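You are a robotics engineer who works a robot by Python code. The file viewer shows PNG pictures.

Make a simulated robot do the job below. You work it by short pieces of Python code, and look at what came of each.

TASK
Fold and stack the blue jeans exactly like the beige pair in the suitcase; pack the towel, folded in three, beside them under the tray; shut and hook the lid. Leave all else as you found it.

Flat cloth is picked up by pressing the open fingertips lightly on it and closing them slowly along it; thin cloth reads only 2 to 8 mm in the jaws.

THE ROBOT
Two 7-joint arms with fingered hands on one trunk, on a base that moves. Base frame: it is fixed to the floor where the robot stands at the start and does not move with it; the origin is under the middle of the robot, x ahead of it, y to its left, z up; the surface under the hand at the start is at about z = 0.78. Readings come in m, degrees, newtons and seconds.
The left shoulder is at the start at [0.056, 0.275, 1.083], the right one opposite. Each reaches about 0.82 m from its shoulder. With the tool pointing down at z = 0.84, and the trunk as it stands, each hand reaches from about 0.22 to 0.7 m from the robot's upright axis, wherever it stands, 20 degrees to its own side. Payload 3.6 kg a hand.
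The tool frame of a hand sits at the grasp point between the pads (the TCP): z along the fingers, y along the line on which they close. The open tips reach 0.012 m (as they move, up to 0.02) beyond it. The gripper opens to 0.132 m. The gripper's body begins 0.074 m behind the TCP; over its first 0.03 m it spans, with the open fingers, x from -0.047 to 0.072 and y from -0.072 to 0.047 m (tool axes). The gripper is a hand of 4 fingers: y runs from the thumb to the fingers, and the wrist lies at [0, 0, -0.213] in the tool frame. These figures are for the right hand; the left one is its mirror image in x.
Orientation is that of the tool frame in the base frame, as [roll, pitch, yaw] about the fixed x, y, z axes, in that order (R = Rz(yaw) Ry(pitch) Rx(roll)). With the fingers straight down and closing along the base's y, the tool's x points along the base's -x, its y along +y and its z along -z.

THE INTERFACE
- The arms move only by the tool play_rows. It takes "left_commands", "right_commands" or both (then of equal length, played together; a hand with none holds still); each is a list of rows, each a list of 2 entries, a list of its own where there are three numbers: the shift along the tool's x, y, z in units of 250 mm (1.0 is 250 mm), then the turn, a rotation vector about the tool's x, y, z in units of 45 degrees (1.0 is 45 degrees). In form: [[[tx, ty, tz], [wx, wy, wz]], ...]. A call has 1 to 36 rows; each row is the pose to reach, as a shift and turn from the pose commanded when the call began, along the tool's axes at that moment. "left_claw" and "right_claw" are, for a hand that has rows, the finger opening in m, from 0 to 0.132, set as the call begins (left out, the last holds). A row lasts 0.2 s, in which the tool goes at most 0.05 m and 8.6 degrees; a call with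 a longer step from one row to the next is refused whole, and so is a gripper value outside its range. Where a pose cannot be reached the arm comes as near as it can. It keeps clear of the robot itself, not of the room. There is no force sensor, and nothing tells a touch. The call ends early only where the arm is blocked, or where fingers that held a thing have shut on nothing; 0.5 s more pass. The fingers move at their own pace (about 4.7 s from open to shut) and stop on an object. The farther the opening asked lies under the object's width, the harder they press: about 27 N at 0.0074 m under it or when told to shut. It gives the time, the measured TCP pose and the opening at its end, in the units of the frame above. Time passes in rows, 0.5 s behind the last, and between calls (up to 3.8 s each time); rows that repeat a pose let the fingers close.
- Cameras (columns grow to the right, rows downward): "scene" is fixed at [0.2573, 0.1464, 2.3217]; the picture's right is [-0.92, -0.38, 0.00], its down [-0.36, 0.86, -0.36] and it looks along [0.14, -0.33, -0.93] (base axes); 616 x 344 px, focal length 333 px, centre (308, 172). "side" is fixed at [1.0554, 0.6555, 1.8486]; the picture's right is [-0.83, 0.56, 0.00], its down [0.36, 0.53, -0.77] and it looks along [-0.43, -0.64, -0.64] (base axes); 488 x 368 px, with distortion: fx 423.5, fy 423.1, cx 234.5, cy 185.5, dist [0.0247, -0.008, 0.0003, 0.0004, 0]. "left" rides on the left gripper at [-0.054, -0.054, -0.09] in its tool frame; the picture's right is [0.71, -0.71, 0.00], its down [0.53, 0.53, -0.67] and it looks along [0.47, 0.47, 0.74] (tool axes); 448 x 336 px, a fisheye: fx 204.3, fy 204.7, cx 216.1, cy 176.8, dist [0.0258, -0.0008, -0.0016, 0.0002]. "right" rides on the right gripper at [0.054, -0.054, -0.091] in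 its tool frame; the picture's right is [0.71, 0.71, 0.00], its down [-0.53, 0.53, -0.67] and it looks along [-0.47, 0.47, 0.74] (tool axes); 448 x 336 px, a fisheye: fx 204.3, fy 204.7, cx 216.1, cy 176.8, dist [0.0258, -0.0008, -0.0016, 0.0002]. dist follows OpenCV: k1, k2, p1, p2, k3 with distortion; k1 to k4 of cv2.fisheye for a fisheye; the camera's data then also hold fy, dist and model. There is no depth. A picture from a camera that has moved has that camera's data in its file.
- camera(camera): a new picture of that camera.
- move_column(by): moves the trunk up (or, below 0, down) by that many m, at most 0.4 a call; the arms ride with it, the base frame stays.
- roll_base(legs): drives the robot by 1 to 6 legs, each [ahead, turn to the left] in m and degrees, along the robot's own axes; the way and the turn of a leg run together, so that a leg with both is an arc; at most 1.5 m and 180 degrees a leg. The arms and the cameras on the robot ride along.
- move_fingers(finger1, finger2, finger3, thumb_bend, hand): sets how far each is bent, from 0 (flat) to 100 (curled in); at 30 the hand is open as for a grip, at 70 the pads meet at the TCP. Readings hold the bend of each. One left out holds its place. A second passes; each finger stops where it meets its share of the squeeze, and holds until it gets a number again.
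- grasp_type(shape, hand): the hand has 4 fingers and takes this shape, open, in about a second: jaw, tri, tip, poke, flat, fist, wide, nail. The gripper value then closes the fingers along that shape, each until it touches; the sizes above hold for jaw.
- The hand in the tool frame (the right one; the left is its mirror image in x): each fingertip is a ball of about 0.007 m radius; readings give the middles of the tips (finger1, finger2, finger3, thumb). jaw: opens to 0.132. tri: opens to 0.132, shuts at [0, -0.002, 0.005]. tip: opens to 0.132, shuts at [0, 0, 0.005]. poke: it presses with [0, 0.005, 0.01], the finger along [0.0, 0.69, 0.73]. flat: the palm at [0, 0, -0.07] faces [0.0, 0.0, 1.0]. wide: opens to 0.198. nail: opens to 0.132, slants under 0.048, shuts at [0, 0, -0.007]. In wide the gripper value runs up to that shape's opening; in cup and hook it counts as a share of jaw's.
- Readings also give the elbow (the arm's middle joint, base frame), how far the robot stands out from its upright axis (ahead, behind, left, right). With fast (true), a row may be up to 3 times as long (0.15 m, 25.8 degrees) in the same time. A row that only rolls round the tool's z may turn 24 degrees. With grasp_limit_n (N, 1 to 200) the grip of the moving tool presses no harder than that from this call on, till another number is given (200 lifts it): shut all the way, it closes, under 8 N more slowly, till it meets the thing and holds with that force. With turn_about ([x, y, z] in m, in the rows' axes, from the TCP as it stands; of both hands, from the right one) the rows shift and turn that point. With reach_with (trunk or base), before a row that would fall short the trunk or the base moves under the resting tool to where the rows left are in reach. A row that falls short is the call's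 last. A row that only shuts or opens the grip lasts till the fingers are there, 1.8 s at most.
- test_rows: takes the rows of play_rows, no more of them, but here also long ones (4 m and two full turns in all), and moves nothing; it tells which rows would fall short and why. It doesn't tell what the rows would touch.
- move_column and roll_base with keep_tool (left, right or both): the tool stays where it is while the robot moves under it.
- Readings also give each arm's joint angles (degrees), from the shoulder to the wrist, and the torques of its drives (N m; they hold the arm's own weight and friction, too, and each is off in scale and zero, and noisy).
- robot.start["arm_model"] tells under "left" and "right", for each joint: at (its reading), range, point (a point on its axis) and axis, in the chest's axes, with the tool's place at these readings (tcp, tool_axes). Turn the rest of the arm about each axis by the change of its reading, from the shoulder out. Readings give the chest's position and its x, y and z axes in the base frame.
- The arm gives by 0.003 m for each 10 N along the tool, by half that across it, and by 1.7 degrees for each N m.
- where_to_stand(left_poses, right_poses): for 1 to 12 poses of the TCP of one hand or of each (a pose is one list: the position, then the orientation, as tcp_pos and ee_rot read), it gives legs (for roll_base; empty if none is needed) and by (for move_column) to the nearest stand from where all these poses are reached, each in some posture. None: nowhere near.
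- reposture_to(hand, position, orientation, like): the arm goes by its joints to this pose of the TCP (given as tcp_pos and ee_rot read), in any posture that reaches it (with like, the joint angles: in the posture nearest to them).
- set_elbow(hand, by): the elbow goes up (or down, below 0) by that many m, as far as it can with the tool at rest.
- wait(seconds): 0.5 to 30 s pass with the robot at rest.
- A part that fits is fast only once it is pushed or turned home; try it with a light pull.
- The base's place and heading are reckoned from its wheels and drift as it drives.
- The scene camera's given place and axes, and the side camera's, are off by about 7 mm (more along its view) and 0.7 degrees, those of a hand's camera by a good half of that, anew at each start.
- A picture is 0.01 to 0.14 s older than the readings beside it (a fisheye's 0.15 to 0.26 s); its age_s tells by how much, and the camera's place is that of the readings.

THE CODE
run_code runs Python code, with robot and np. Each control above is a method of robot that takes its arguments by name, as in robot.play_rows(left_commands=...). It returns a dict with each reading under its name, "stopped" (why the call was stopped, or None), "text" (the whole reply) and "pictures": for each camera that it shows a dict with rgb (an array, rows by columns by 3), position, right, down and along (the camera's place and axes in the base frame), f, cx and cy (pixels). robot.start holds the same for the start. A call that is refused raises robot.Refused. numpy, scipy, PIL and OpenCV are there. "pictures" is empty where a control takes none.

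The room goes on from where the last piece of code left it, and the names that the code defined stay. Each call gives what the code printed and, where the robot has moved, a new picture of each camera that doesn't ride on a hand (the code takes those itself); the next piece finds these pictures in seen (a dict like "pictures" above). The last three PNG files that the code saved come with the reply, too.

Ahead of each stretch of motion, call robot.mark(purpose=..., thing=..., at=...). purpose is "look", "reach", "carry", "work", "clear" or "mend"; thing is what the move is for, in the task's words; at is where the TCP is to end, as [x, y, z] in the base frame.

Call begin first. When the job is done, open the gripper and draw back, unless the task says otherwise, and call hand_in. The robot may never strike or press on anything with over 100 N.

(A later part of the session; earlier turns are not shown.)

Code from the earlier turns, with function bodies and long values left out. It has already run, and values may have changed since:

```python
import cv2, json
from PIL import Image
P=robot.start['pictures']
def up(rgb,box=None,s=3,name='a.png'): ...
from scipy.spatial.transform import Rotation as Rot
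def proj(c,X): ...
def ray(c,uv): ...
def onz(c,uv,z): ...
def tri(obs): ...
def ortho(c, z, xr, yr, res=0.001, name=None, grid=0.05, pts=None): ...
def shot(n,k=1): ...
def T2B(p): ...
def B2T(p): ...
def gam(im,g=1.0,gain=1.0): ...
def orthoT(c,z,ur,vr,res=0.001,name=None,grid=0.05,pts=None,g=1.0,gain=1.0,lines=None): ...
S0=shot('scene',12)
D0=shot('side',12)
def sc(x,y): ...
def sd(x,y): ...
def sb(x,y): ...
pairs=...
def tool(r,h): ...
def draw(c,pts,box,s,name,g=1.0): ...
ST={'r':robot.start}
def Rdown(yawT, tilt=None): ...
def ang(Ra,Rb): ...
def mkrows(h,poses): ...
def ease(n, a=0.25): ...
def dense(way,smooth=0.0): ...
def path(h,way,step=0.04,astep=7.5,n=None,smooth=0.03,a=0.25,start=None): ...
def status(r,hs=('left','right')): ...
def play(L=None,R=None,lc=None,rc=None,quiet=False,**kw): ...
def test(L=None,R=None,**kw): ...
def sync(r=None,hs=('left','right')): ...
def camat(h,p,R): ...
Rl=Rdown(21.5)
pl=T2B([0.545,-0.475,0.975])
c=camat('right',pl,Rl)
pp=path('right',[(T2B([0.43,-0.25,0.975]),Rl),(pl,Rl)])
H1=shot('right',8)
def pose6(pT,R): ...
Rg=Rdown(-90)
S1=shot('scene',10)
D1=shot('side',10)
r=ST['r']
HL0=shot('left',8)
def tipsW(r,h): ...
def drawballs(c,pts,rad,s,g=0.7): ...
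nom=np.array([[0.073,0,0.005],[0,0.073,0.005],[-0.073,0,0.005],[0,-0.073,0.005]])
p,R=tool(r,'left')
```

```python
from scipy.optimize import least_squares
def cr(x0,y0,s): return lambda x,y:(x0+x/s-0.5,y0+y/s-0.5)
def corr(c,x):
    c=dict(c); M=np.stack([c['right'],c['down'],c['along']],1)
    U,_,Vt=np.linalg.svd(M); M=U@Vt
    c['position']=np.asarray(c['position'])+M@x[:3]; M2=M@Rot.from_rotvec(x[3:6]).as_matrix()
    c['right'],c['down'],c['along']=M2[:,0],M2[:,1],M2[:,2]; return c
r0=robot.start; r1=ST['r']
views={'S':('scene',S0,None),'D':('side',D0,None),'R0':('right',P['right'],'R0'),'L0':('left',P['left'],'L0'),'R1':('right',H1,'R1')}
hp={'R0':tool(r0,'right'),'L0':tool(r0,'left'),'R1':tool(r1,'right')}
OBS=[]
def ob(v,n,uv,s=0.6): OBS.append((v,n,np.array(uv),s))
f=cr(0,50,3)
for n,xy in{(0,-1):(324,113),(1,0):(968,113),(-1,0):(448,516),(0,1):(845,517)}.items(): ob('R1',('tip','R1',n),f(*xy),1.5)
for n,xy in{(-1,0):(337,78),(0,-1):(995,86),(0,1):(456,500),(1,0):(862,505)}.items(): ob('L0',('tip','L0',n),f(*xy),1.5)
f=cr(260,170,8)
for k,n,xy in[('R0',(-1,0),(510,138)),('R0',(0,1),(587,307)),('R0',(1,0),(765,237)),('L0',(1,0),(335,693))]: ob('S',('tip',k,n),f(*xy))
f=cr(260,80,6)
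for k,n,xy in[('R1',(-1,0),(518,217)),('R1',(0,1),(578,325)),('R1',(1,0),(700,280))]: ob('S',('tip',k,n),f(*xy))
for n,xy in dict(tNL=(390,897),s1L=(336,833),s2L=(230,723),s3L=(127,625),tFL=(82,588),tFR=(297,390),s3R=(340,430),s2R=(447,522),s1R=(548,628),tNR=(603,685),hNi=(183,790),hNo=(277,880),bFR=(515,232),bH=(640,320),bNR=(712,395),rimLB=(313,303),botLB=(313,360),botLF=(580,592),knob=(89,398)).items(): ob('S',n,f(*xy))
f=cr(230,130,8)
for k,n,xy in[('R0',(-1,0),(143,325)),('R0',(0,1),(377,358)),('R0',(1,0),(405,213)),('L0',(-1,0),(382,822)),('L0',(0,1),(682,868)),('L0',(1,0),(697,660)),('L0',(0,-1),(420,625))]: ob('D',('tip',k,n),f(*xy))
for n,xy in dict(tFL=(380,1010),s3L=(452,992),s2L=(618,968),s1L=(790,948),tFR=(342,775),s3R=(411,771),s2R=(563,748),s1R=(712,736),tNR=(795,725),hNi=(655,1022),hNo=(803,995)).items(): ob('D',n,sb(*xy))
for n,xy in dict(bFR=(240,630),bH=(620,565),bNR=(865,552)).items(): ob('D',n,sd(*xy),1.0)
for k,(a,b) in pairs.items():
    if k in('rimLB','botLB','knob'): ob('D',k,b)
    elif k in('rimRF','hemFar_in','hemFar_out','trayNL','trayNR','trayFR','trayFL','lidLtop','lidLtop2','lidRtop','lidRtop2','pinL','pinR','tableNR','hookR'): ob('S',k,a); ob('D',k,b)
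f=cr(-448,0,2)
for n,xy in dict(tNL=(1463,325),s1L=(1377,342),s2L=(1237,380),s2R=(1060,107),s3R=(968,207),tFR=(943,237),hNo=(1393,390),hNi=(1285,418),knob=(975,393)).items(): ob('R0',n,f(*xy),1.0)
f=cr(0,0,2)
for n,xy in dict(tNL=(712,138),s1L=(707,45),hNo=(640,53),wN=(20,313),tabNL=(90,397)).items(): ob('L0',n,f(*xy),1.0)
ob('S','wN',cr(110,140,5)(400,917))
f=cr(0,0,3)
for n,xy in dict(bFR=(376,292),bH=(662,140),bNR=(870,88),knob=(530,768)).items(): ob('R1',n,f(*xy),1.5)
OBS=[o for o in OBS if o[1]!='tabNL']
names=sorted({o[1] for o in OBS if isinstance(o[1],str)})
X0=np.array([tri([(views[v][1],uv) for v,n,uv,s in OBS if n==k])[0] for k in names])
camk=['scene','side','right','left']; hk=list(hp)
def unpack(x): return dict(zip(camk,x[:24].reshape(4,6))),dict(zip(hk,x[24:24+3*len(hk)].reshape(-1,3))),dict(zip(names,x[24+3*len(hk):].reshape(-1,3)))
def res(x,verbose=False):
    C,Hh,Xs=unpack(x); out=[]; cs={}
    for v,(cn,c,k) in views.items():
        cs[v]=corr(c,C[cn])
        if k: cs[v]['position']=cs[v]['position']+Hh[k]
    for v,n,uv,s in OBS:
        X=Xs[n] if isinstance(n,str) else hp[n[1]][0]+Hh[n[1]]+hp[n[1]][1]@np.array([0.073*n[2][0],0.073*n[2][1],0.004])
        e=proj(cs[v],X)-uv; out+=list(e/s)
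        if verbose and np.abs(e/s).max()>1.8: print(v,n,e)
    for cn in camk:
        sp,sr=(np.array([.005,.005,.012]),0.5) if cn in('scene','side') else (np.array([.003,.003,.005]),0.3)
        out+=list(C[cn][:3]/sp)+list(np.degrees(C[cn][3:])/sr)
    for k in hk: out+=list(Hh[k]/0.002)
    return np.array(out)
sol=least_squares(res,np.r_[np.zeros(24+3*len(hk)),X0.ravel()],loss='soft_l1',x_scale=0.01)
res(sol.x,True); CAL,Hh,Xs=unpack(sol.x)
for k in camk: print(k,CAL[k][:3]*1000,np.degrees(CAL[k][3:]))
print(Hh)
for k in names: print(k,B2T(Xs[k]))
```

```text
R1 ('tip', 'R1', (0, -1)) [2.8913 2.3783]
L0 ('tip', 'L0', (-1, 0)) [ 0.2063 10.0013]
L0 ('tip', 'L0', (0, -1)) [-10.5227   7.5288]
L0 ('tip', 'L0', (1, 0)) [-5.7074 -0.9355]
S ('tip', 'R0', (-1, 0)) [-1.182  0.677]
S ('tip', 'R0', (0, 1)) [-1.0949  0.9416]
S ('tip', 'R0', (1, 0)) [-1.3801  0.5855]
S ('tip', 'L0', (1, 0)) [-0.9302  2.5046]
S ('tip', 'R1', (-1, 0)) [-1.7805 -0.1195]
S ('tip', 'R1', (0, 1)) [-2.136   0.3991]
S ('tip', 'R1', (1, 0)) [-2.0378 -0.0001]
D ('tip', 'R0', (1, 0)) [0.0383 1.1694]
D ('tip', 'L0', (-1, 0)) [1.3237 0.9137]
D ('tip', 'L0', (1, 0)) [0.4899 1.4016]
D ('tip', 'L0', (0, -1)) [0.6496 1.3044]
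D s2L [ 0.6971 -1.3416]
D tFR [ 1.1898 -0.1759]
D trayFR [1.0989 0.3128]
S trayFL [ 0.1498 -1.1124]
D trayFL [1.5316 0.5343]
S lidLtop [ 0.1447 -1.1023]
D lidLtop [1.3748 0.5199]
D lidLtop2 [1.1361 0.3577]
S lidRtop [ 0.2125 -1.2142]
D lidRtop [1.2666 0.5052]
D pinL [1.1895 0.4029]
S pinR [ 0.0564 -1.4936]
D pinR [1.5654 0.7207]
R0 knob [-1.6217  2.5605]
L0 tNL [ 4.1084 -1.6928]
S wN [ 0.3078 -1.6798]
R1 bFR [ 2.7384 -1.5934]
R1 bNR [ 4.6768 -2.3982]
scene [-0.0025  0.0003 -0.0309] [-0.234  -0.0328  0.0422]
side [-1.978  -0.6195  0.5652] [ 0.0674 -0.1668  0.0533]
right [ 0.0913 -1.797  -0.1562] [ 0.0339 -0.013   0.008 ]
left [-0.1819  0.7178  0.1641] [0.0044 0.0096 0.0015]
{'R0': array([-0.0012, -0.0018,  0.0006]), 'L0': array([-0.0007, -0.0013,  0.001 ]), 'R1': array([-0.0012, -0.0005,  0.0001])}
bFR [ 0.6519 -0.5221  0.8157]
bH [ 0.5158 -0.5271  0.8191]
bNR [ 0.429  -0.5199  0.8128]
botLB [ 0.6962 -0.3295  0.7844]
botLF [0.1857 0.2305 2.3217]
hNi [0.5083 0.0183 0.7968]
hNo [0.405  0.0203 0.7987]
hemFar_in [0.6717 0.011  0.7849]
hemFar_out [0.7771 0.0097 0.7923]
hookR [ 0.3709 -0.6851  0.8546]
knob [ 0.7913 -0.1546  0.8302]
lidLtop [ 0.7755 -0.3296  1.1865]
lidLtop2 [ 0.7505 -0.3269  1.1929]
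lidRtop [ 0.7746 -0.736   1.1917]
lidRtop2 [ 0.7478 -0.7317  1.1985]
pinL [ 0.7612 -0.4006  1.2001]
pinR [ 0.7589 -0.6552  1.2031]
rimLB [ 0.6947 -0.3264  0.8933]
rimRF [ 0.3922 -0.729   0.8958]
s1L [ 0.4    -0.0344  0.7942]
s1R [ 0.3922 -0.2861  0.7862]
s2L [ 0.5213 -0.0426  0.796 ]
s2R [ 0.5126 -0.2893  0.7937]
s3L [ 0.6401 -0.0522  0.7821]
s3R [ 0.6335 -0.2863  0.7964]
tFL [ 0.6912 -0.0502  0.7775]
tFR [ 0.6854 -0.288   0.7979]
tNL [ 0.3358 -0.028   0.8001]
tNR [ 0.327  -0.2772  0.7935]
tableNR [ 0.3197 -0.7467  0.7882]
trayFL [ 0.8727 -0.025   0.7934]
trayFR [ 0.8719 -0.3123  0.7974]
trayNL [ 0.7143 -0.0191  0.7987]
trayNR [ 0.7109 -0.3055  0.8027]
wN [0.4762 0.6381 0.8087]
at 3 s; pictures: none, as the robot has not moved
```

```python
OBS=[o for o in OBS if o[1]!='botLF']
names=sorted({o[1] for o in OBS if isinstance(o[1],str)})
X0=np.array([tri([(views[v][1],uv) for v,n,uv,s in OBS if n==k])[0] for k in names])
sol=least_squares(res,np.r_[np.zeros(24+3*len(hk)),X0.ravel()],x_scale=0.01)
sol=least_squares(res,sol.x,loss='soft_l1',x_scale=0.01)
res(sol.x,True); CAL,Hh,Xs=unpack(sol.x)
for k in camk: print(k,CAL[k][:3]*1000,np.degrees(CAL[k][3:]))
print(Hh)
for k in names: print(k,B2T(Xs[k]))
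def cshot(n,k=6): return corr(shot(n,k),CAL[n])
S0c=corr(S0,CAL['scene']); D0c=corr(D0,CAL['side']); H1c=corr(H1,CAL['right']); S1c=corr(S1,CAL['scene'])
orthoT(S1c,0.79,(0.28,0.92),(-0.8,0.75),0.001,'a.png',0.05)
orthoT(D0c,0.79,(0.28,0.92),(-0.8,0.75),0.001,'b.png',0.05)
```

```text
scene [-0.5759  0.7733 -9.2313] [-0.405  -0.3406 -0.2161]
side [-0.9659  0.2113  8.2187] [-0.1106 -0.1718 -0.1527]
right [ 0.3803 -1.8529  2.8842] [ 0.1635  0.0104 -0.0309]
left [-3.3954  2.9684  6.4834] [ 0.3911  0.3476 -0.2066]
{'R0': array([0.0005, 0.0008, 0.0008]), 'L0': array([ 0.0014, -0.0024,  0.0006]), 'R1': array([-0.003 ,  0.0009, -0.0018])}
bFR [ 0.6562 -0.5188  0.8055]
bH [ 0.5174 -0.5234  0.8114]
bNR [ 0.4316 -0.5164  0.8052]
botLB [ 0.6981 -0.3132  0.7893]
hNi [0.5101 0.0246 0.792 ]
hNo [0.4055 0.025  0.7945]
hemFar_in [0.6719 0.0268 0.7946]
hemFar_out [0.7762 0.0266 0.8032]
hookR [ 0.3761 -0.675   0.8517]
knob [ 0.7939 -0.1493  0.8225]
lidLtop [ 0.7784 -0.3173  1.1855]
lidLtop2 [ 0.7536 -0.3149  1.1916]
lidRtop [ 0.7795 -0.7257  1.1872]
lidRtop2 [ 0.753  -0.7222  1.1935]
pinL [ 0.7646 -0.389   1.198 ]
pinR [ 0.7636 -0.6449  1.1992]
rimLB [ 0.6968 -0.3113  0.8961]
rimRF [ 0.3976 -0.7193  0.8924]
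s1L [ 0.4012 -0.029   0.7911]
s1R [ 0.3959 -0.2739  0.7886]
s2L [ 0.524  -0.0355  0.7909]
s2R [ 0.5152 -0.2848  0.7882]
s3L [ 0.641  -0.0367  0.7904]
s3R [ 0.6366 -0.2805  0.792 ]
tFL [ 0.6915 -0.034   0.7866]
tFR [ 0.6885 -0.282   0.793 ]
tNL [ 0.3345 -0.0205  0.7929]
tNR [ 0.3308 -0.2659  0.7953]
tableNR [ 0.3251 -0.7363  0.7854]
trayFL [ 0.8719 -0.0086  0.8045]
trayFR [ 0.8722 -0.2939  0.8042]
trayNL [ 0.7136 -0.0023  0.8081]
trayNR [ 0.7124 -0.2891  0.8076]
wN [0.4737 0.6623 0.7927]
at 3 s; pictures: a.png, b.png
```

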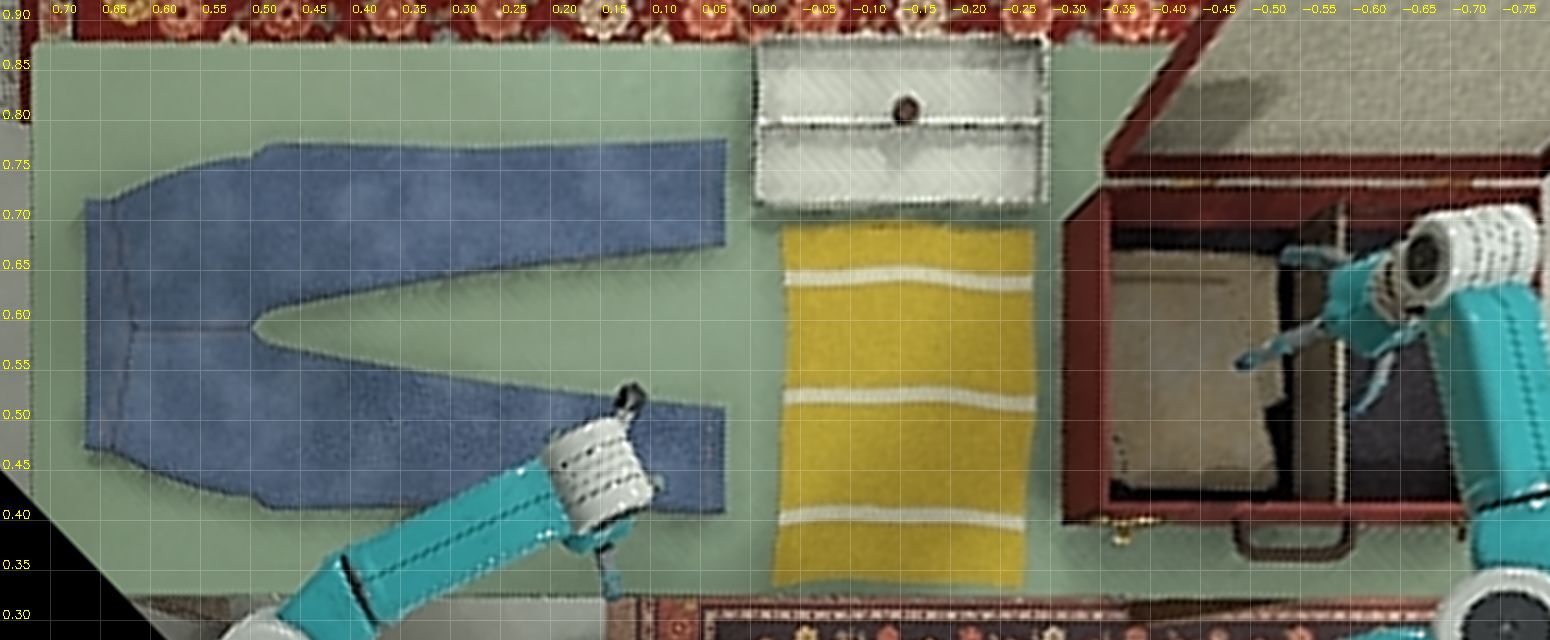

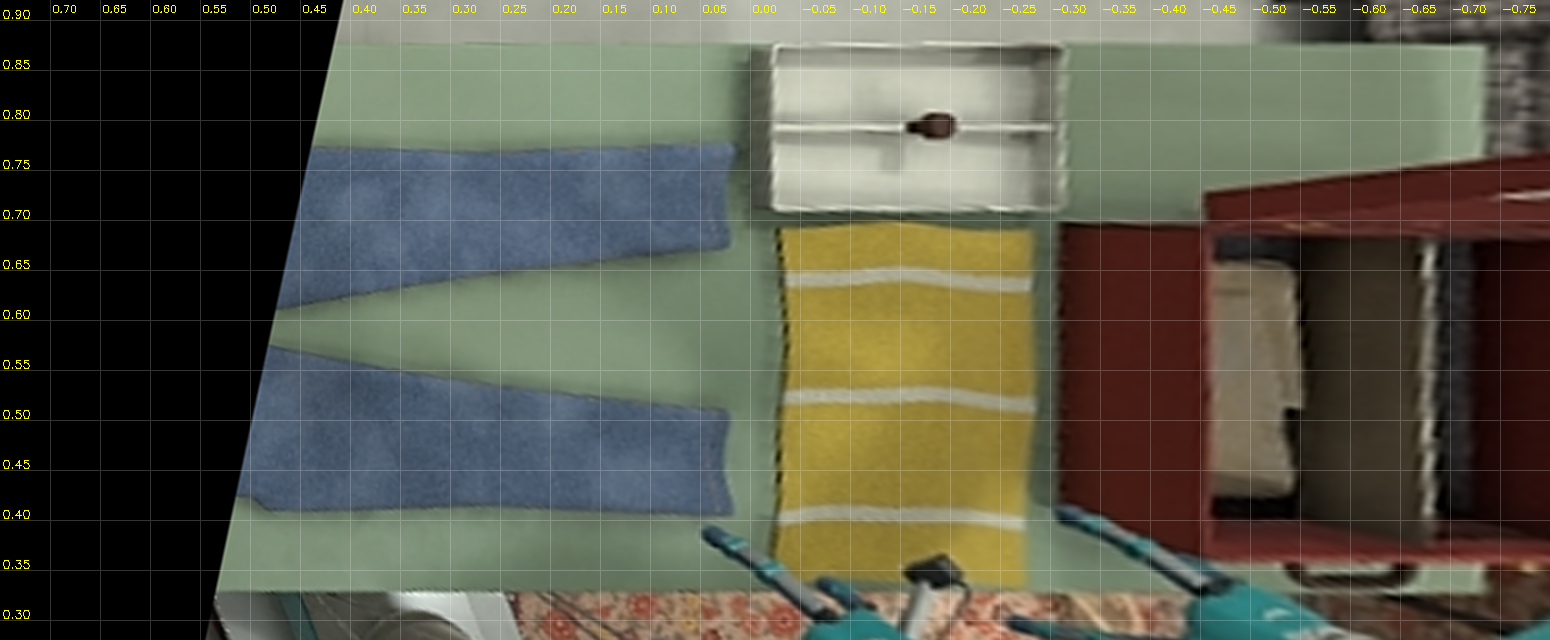

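```python
HL0c=corr(HL0,CAL['left'])
for n,uv in dict(lampbase=(257,210),chair=(250,260),white2=(172,255)).items(): print(n,B2T(onz(HL0c,uv,0.0)))
orthoT(HL0c,0.0,(-2.0,1.0),(-0.6,2.4),0.003,'a.png',0.5,g=0.7)
def basepose(r=None):
    r=r or ST['r']; x,y,h=r['robot x, y, heading']; q=B2T([x,y,0]); return q[0],q[1],h+21.5
def rel(a,l,z,bp=None):
    u,v,h=bp or basepose(); h=np.radians(h)
    return T2B([u+a*np.cos(h)-l*np.sin(h),v+a*np.sin(h)+l*np.cos(h),z])
Rr=Rdown(21.6+90)
pR=path('right',[(T2B([0.50,-0.28,0.975]),Rdown(60)),(rel(0.45,-0.22,0.93),Rr)])
pL=path('left',[(rel(0.45,0.25,0.93),Rr)],n=len(pR))
print(len(pR)); r=test(L=pL,R=pR)
```

```text
lampbase [-0.9084  0.3628  0.    ]
chair [-1.833   0.6882  0.    ]
white2 [-1.3484  1.4857  0.    ]
14
every row is in reach
left fingertips at the last pose, as now bent (base frame): [[0.447, 0.321, 0.925], [0.374, 0.248, 0.924], [0.447, 0.175, 0.924], [0.52, 0.248, 0.925]]
right fingertips at the last pose, as now bent (base frame): [[0.448, -0.295, 0.924], [0.376, -0.223, 0.924], [0.447, -0.151, 0.924], [0.521, -0.223, 0.924]]
at 3 s; pictures: scene, side, a.png
```

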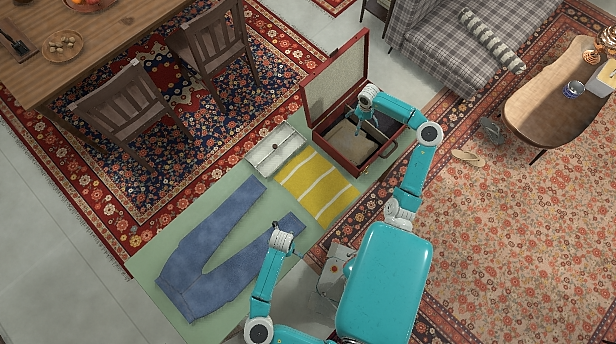

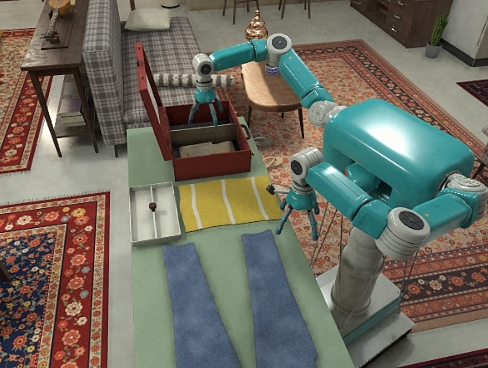

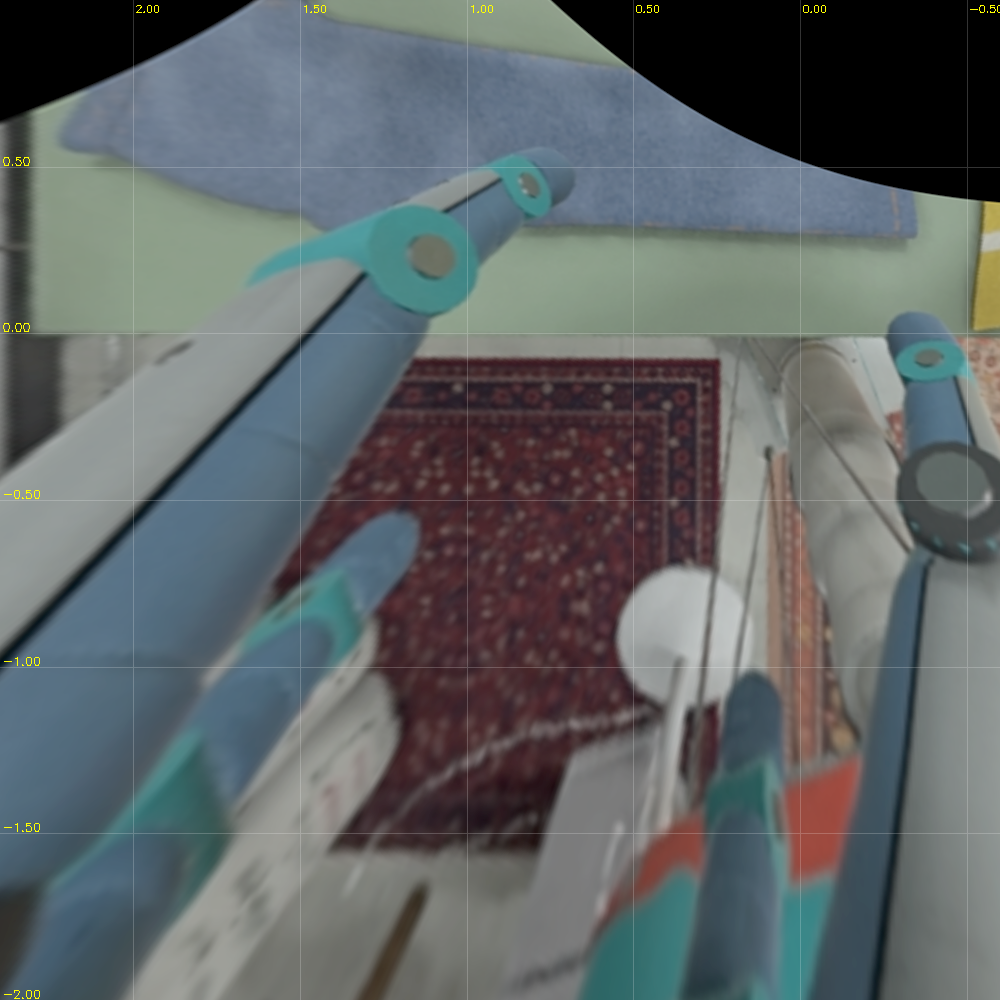

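```python
R0c=corr(P['right'],CAL['right']); D1c=corr(D1,CAL['side'])
A,e=tri([(S1c,cr(200,200,6)(887,335)),(R0c,cr(-448,0,2)(1452,85))]); print('anchor FR',A,e)
print('anchor FL',onz(S1c,cr(200,200,6)(742,567),A[2]))
print('corner',onz(S1c,cr(200,200,6)(795,255),0.1))
def plane(c,a,b):
    n=np.cross(ray(c,a),ray(c,b)); n/=np.linalg.norm(n); return n,n@c['position']
fd=cr(270,170,6); fr=cr(-448,0,2)
for nm,pd in dict(a=(fd(245,570),fd(346,200)),b=(fd(255,590),fd(400,235))).items():
  for nm2,pr in dict(up=(fr(1455,85),fr(1740,75)),dn=(fr(1455,85),fr(1715,245))).items():
    n1,d1=plane(D1c,*pd); n2,d2=plane(R0c,*pr)
    print(nm,nm2,[np.linalg.solve(np.array([n1,n2,[0,0,1]]),[d1,d2,z]).round(3) for z in(A[2],0.72,0.78,0.9)])
```

```text
anchor FR [ 0.1287 -0.1563  0.2425] [0.004605139779692694, 0.0046051397796899795]
anchor FL [0.187  0.1079 0.2425]
corner [ 0.2484 -0.2177  0.1   ]
a up [array([ 0.13 , -0.159,  0.243]), array([ 0.047, -0.186,  0.72 ]), array([ 0.037, -0.19 ,  0.78 ]), array([ 0.016, -0.197,  0.9  ])]
a dn [array([ 0.125, -0.163,  0.243]), array([ 0.121, -0.131,  0.72 ]), array([ 0.121, -0.127,  0.78 ]), array([ 0.12 , -0.119,  0.9  ])]
b up [array([ 0.13 , -0.159,  0.243]), array([ 0.004, -0.163,  0.72 ]), array([-0.012, -0.163,  0.78 ]), array([-0.043, -0.164,  0.9  ])]
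b dn [array([ 0.124, -0.162,  0.243]), array([ 0.105, -0.101,  0.72 ]), array([ 0.102, -0.094,  0.78 ]), array([ 0.097, -0.078,  0.9  ])]
at 3 s; pictures: none, as the robot has not moved
```

```python
robot.mark(purpose='reach',thing='blue jeans, far leg',at=T2B([0.76,0.07,0.80]).tolist())
r=play(L=pL,R=pR)
for h in('left','right'):
    r=robot.grasp_type(shape='tip',hand=h); print(h,r[h+'_bend'],r[h+'_fingertips'],r[h+'_width'])
r=robot.roll_base(legs=[[0.04,52],[0.235,0],[0.05,-73.6],[0.032,0]]); sync(r); status(r); print(basepose()); print(r['text'])
```

```text
left T [0.3247 0.3949 0.9301] err [-1.1 -1.6  0.1] rot err 0.4 w 0.1319 elbT [0.09  0.551 1.141] q [91.4, 66.3, -71.8, 111.1, -79.1, 90.7, 64.5]
right T [ 0.4975 -0.0438  0.9295] err [-1.3 -3.3 -0.5] rot err 0.1 w 0.1319 elbT [ 0.449 -0.343  1.083] q [77.0, 62.0, -53.6, 110.9, -85.3, 100.5, 65.1]
t 7.6 stopped None base [-0.0012, -0.0013, 0.1] chest [0.0248, 0.0154, 1.0634]
left [10.0, 30.0, 10.0, 25.0] [[-0.0909, 0.0007, -0.0048], [0.0006, 0.0734, 0.0048], [0.0904, -0.0003, -0.0047], [0.0007, -0.0732, 0.0041]] 0.1319
right [8.0, 30.0, 8.0, 23.0] [[0.0941, -0.0001, -0.0069], [0.0003, 0.0719, 0.0056], [-0.0931, -0.0002, -0.007], [0.0002, -0.0733, 0.0063]] 0.132
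left T [0.6106 0.5292 0.9292] err [0. 0. 0.] rot err 0.0 w 0.1317 elbT [0.453 0.762 1.137] q [90.6, 65.8, -72.1, 109.0, -79.3, 90.7, 62.7]
right T [0.6104 0.0585 0.9291] err [0. 0. 0.] rot err 0.0 w 0.1317 elbT [ 0.462 -0.193  1.081] q [77.7, 60.3, -54.4, 108.4, -85.9, 100.9, 64.3]
t 17.8 stopped None base [0.2548, 0.2046, -21.7] chest [0.2739, 0.2065, 1.062]
(np.float64(0.16208424533402865), np.float64(0.28374794697847316), -0.1999999999999993)
time_s: 17.8
left_tcp_pos: [0.7621, 0.2686, 0.9292]
left_ee_rot: [-179.8, 0.2, -111.7]
left_width: 0.1317
left_shape: tip
left_bend: [6.0, 30.0, 10.0, 30.0]
left_fingertips: [[-0.0959, 0.0, -0.0096], [0.0006, 0.0734, 0.0048], [0.0904, -0.0003, -0.0047], [0.0007, -0.0732, 0.0041]]
left_joint angles: [90.6, 65.8, -72.1, 109.0, -79.3, 90.7, 62.7]
left_joint torques: [17.22, 3.96, 6.13, 0.71, 0.01, 0.29, 0.21]
left_elbow: [0.701, 0.5429, 1.137]
right_tcp_pos: [0.5894, -0.1693, 0.9291]
right_ee_rot: [-179.9, -0.1, -111.4]
right_width: 0.1317
right_shape: tip
right_bend: [6.0, 30.0, 6.0, 30.0]
right_fingertips: [[0.096, 0.0003, -0.0107], [0.0003, 0.0719, 0.0056], [-0.0964, -0.0005, -0.0108], [0.0002, -0.0733, 0.0063]]
right_joint angles: [77.7, 60.3, -54.4, 108.4, -85.9, 100.9, 64.3]
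right_joint torques: [13.49, 4.52, 5.42, -0.23, -0.08, -0.07, 0.06]
right_elbow: [0.359, -0.349, 1.0812]
trunk travel left (down, up): [-0.338, 0.338]
robot x, y, heading: [0.2548, 0.2046, -21.7]
stands out: [0.53, 0.25, 0.56, 0.53]
chest position: [0.2739, 0.2065, 1.062]
chest axes: [[0.9271, -0.3685, -0.0692], [0.3688, 0.9295, -0.0088], [0.0676, -0.0173, 0.9976]]
at 18 s; pictures: scene, side
```

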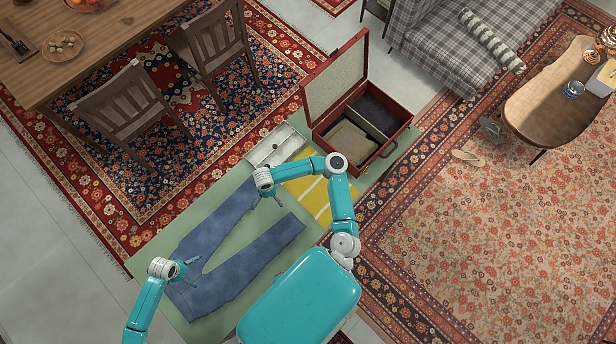

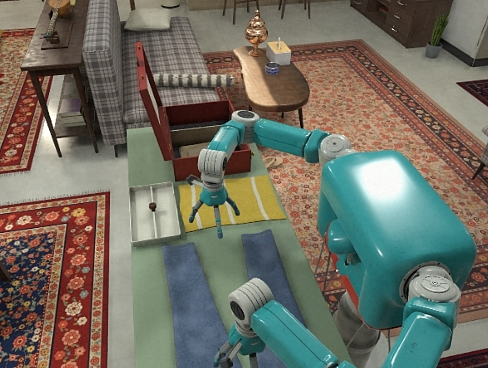

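```python
HL=cshot('left'); HR=cshot('right'); S=cshot('scene'); D=cshot('side')
a=orthoT(HL,0.79,(0.3,0.85),(0.2,0.75),0.001,None,0.05); b=orthoT(HR,0.79,(0.3,0.85),(-0.15,0.45),0.001,None,0.05)
Image.fromarray(np.hstack([a,b])).save('a.png')
up(np.hstack([HL['rgb'],HR['rgb']]),None,2,'b.png')
r=ST['r']
draw(S,tipsW(r,'right')+tipsW(r,'left'),(140,150,310,310),6,'c.png',0.8)
```

```text
at 18 s; pictures: a.png, b.png, c.png
```

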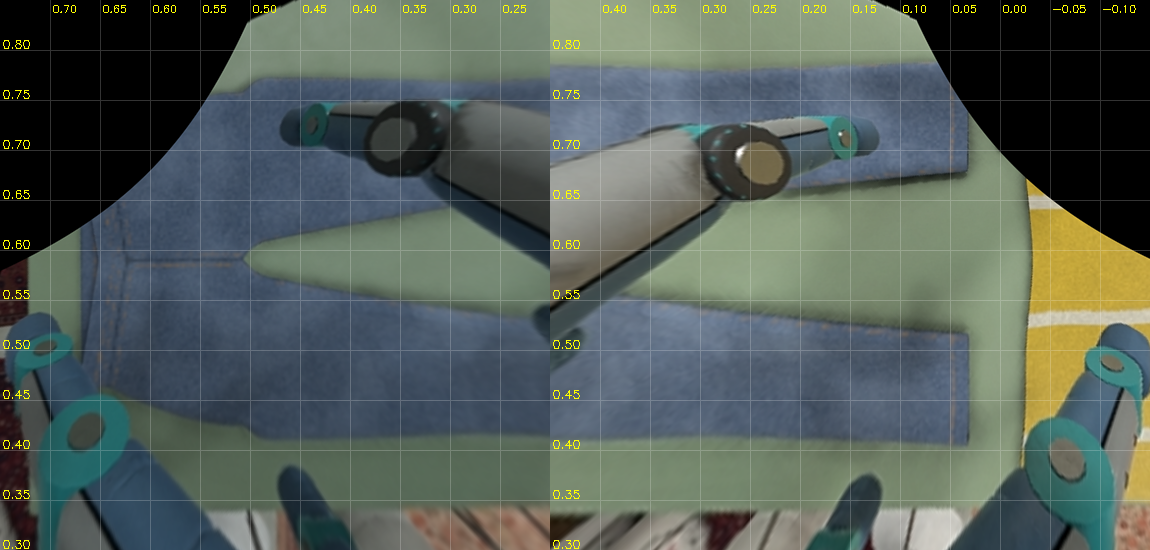

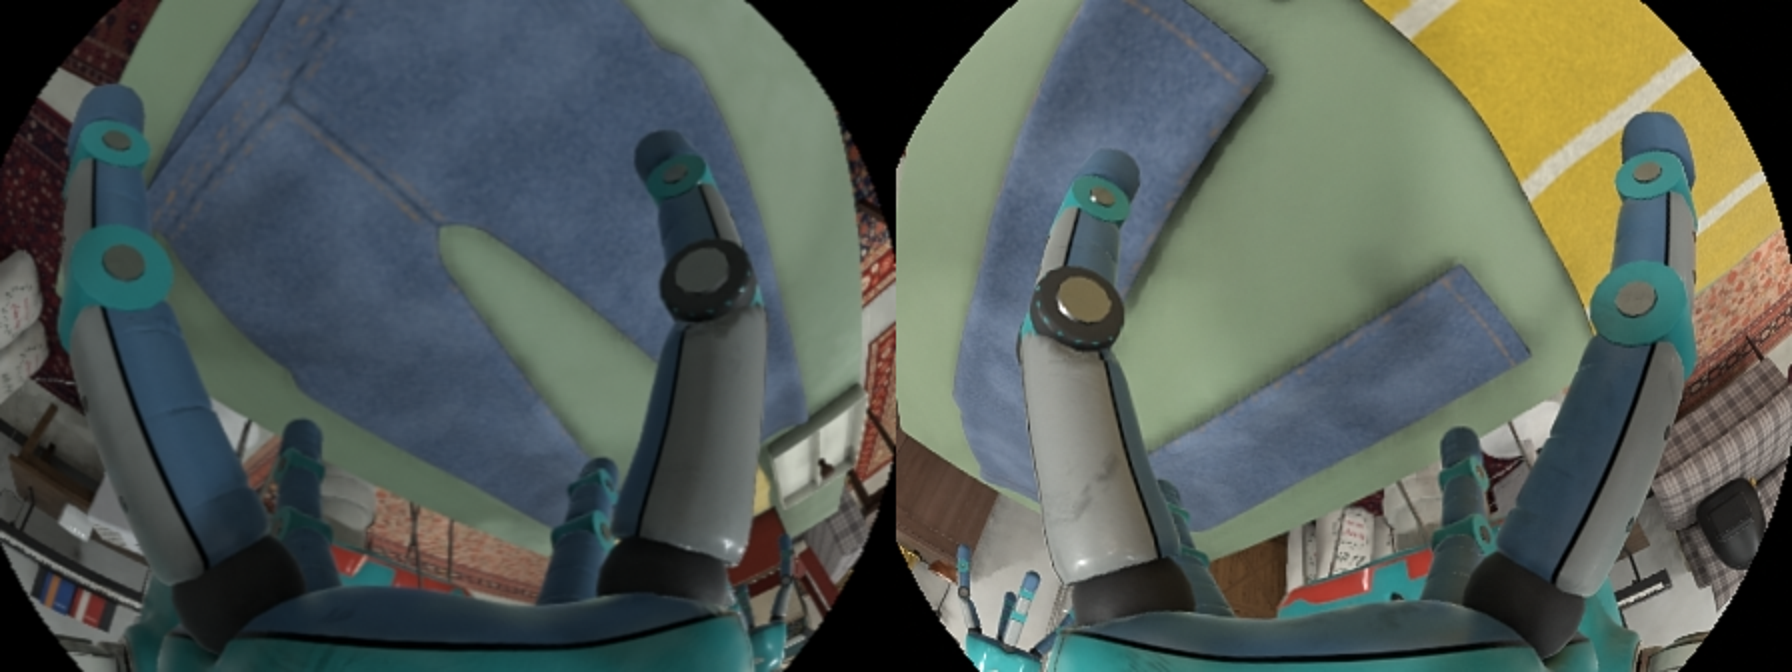

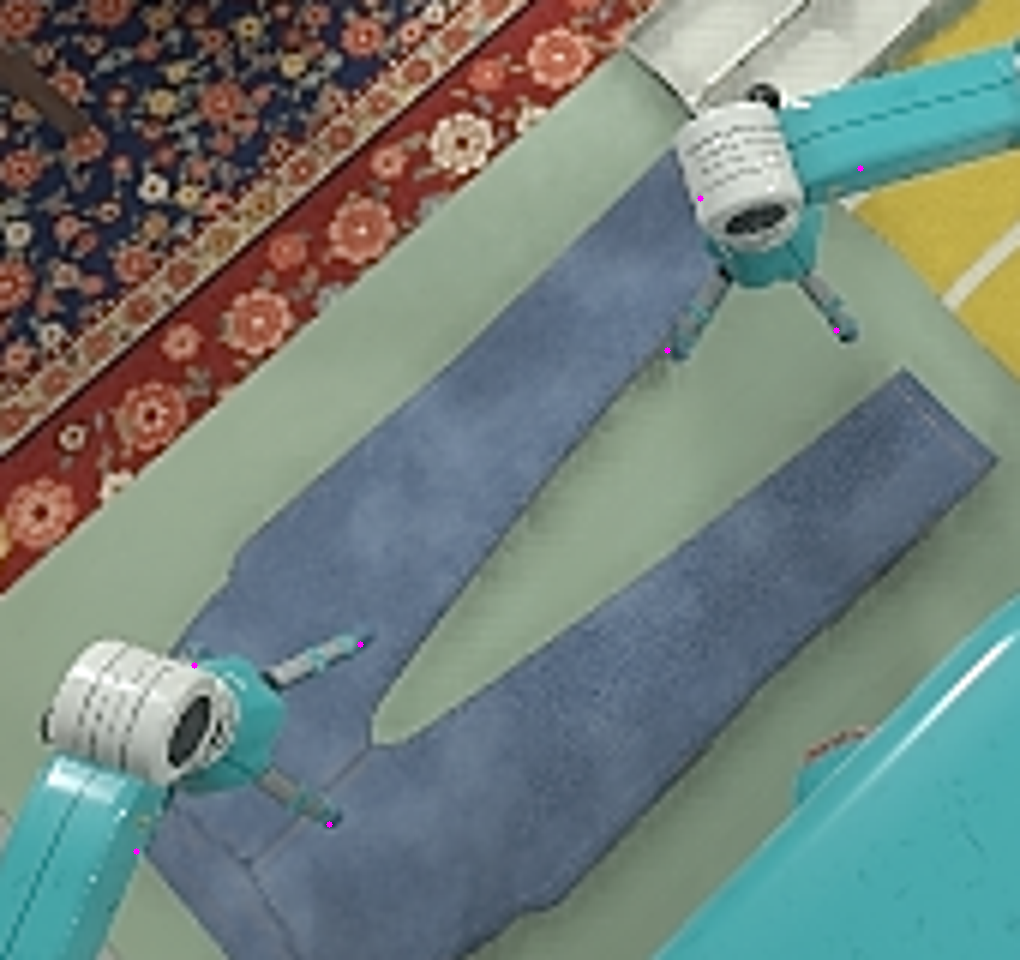

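```python
DRIFT=[0.002,0.008,0.0,np.array([0.16,0.28,0])]  # du, dv, dtheta(deg), about point: world -> odometry
def drifted(c):
    c=dict(c); Rz=Rot.from_euler('z',DRIFT[2],degrees=True).as_matrix(); o=T2B(DRIFT[3])
    c['position']=o+Rz@(c['position']-o)+T2B([DRIFT[0],DRIFT[1],0])
    for k in('right','down','along'): c[k]=Rz@c[k]
    return c
def cshot(n,k=6):
    c=corr(shot(n,k),CAL[n]); return drifted(c) if n in('scene','side') else c
def ztip(w): return -0.068+np.sqrt(0.08**2-(w/2+0.007-0.04)**2)
ZT=0.784
def Rlean(yaw,lean=0,side=0):
    # lean>0: wrist farther out (+u) than the tips; side>0: wrist to the left (+v) of the tips
    return Rdown(yaw,[-side,lean,0])
RgL=Rlean(100,4); RgR=Rlean(90,4)
print(B2T(RgR[:,2]),B2T(RgR[:,1]),B2T(RgL[:,1]))
gL=np.array([0.733,0.578,0.84]); gR=np.array([0.765,0.063,0.84])
pL=path('left',[(T2B([0.72,0.572,0.885]),RgL),(T2B(gL),RgL)],n=14)
pR=path('right',[(T2B([0.755,0.063,0.885]),RgR),(T2B(gR),RgR)],n=14)
r=test(L=pL+[(T2B(gL-[0,0,0.045]),RgL)],R=pR+[(T2B(gR-[0,0,0.045]),RgR)])
```

```text
[-0.0698 -0.     -0.9976] [-0.9976  0.      0.0698] [-0.9824 -0.1736  0.0687]
every row is in reach
left fingertips at the last pose, as now bent (base frame): [[0.915, 0.363, 0.806], [0.824, 0.284, 0.795], [0.878, 0.18, 0.799], [0.967, 0.255, 0.785]]
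right fingertips at the last pose, as now bent (base frame): [[0.702, -0.311, 0.805], [0.669, -0.195, 0.795], [0.772, -0.133, 0.805], [0.804, -0.248, 0.785]]
at 18 s; pictures: scene, side
```

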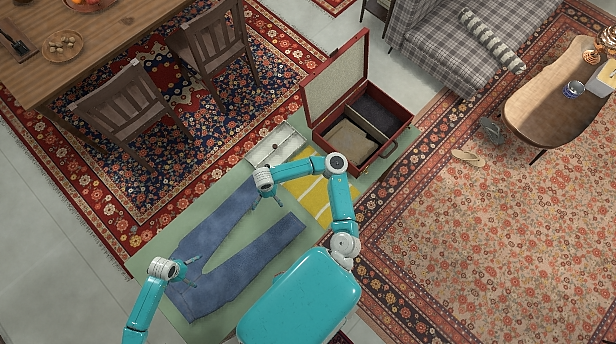

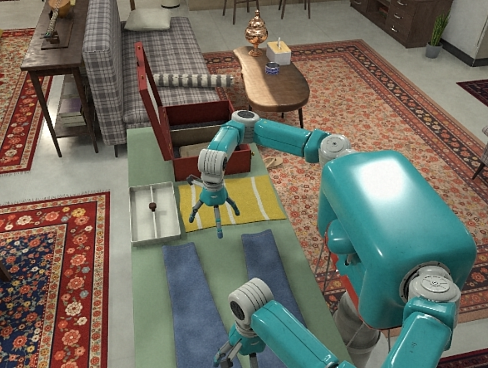

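```python
r=play(L=pL,R=pR,lc=0.042,rc=0.042)
print(r['left_fingertips'],r['right_fingertips'],r['left_joint torques'],r['right_joint torques'])
def look2(z=0.79,half=0.12,res=0.0004,hs=('left','right'),g=0.8,gain=1.0):
    r=ST['r']; ims=[]; raw=[]
    for h in hs:
        c=cshot(h); globals()['HL' if h=='left' else 'HR']=c; p=B2T(tool(r,h)[0])
        ims.append(orthoT(c,z,(round(p[0],2)-half,round(p[0],2)+half-1e-6),(round(p[1],2)-half,round(p[1],2)+half-1e-6),res,None,0.02,pts=[B2T(t) for t in tipsW(r,h)],g=g,gain=gain)); raw.append(gam(c['rgb'],g,gain))
    m=min(i.shape[0] for i in ims)
    Image.fromarray(np.hstack([i[:m] for i in ims])).save('a.png'); up(np.hstack(raw),None,2 if len(hs)>1 else 3,'b.png')
look2()
```

```text
left T [0.7351 0.5795 0.8401] err [2.1 1.5 0.1] rot err 0.3 w 0.0415 elbT [0.496 0.71  1.081] q [84.1, 51.1, -76.9, 68.8, -84.4, 87.6, 44.6]
right T [0.7665 0.0633 0.8408] err [1.5 0.3 0.8] rot err 0.1 w 0.0415 elbT [ 0.522 -0.075  1.054] q [83.1, 36.2, -66.6, 52.8, -93.2, 93.1, 32.4]
t 21.8 stopped None base [0.2548, 0.2046, -21.7] chest [0.2743, 0.2063, 1.0622]
[[-0.0961, 0.0003, -0.0091], [-0.0002, 0.0268, 0.0054], [0.0951, 0.0, -0.0076], [-0.0008, -0.0278, 0.0046]] [[0.0964, 0.0003, -0.0085], [0.0006, 0.0268, 0.0047], [-0.0964, -0.0001, -0.0093], [0.0005, -0.028, 0.0047]] [22.49, 4.35, 6.37, 0.69, 0.08, 0.37, 0.08] [17.52, 4.54, 4.2, 0.32, -0.04, -0.01, 0.03]
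at 22 s; pictures: scene, side, a.png, b.png
```

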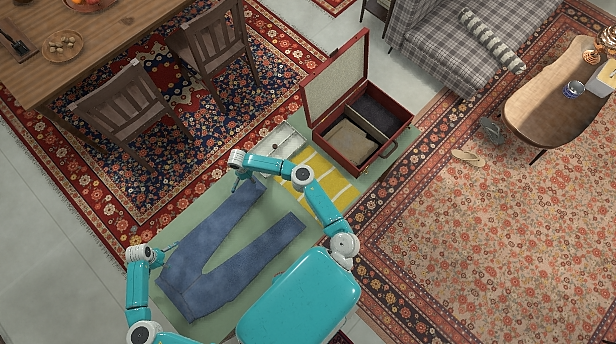

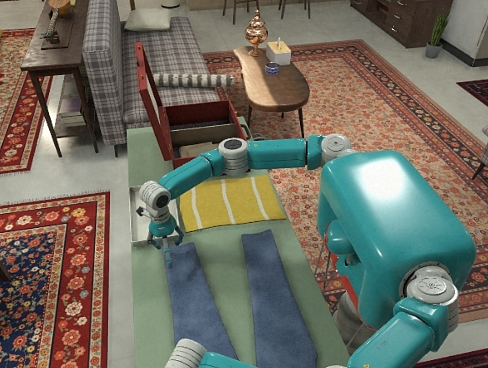

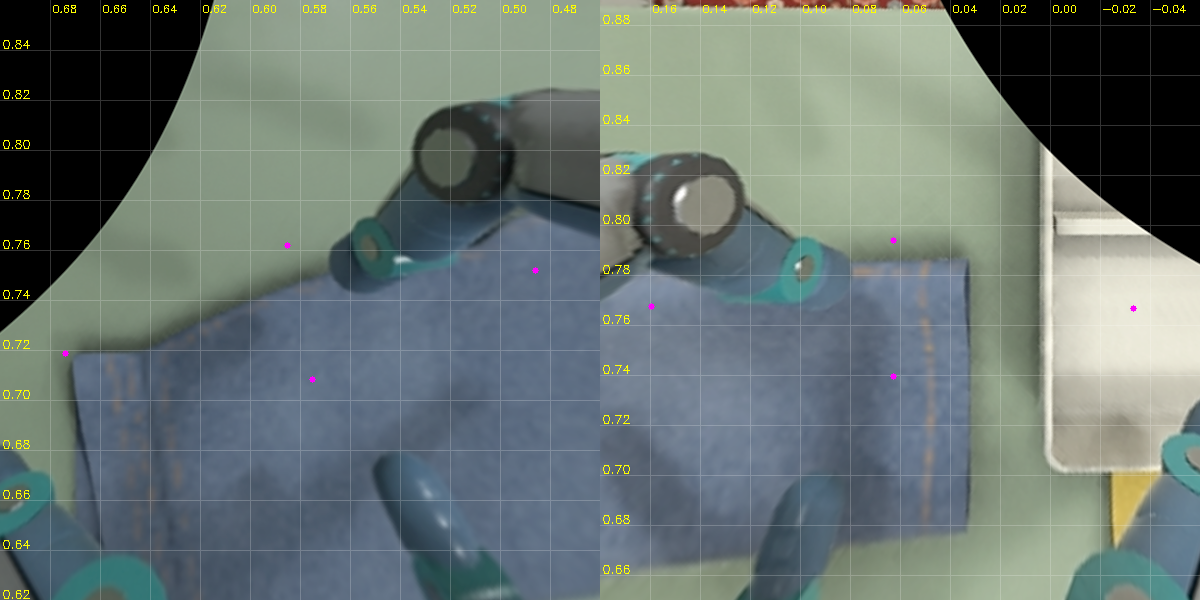

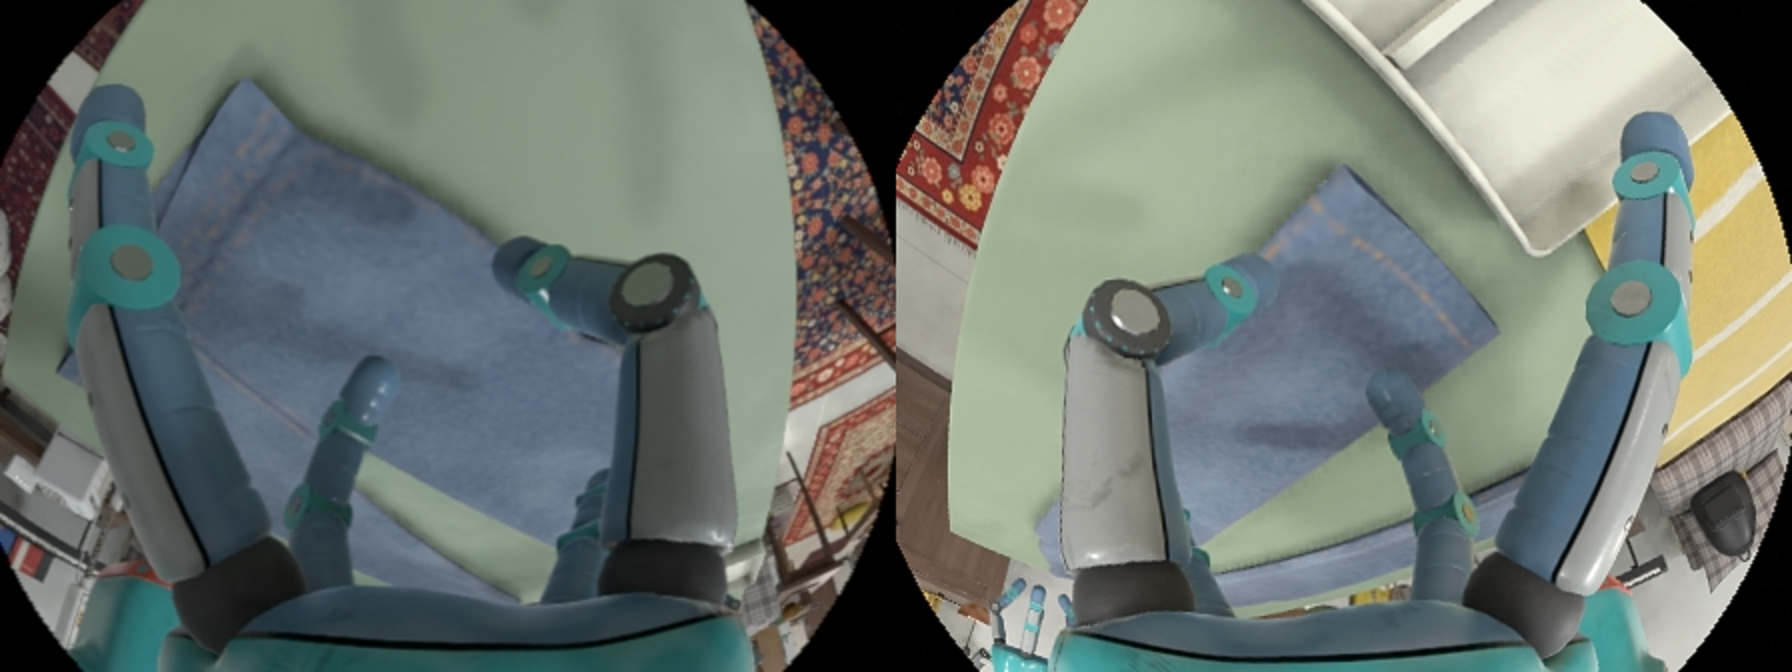

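```python
def tq(r,hs=('left','right')):
    for h in hs: print(h,'tq',r[h+'_joint torques'],'tips',r[h+'_fingertips'],'bend',r[h+'_bend'])
gL=np.array([0.728,0.577,0.798]); gR=np.array([0.765,0.063,0.7975])
pL=path('left',[(T2B(gL),RgL)],n=6); pR=path('right',[(T2B(gR),RgR)],n=6)
r=play(L=pL,R=pR); tq(r); look2()
```

```text
left T [0.7296 0.5788 0.7986] err [1.6 1.8 0.6] rot err 0.1 w 0.0415 elbT [0.496 0.71  1.061] q [80.5, 49.9, -78.0, 69.0, -86.2, 84.0, 45.0]
right T [0.7665 0.0633 0.7989] err [1.5 0.3 1.4] rot err 0.2 w 0.0416 elbT [ 0.521 -0.071  1.033] q [79.9, 34.2, -67.9, 50.8, -94.6, 89.0, 31.4]
t 23.4 stopped None base [0.2548, 0.2046, -21.7] chest [0.2741, 0.2064, 1.0622]
left tq [22.49, 4.74, 5.96, 1.56, -0.06, 0.29, 0.12] tips [[-0.0961, 0.0003, -0.0091], [-0.0002, 0.0268, 0.0054], [0.0951, 0.0, -0.0076], [-0.0008, -0.0278, 0.0046]] bend [5.0, 58.0, 6.0, 58.0]
right tq [16.13, 5.47, 3.74, 0.35, -0.1, 0.03, 0.05] tips [[0.0964, 0.0003, -0.0085], [0.0006, 0.0268, 0.0047], [-0.0964, -0.0001, -0.0093], [0.0005, -0.028, 0.0047]] bend [6.0, 58.0, 6.0, 57.0]
at 23 s; pictures: scene, side, a.png, b.png
```

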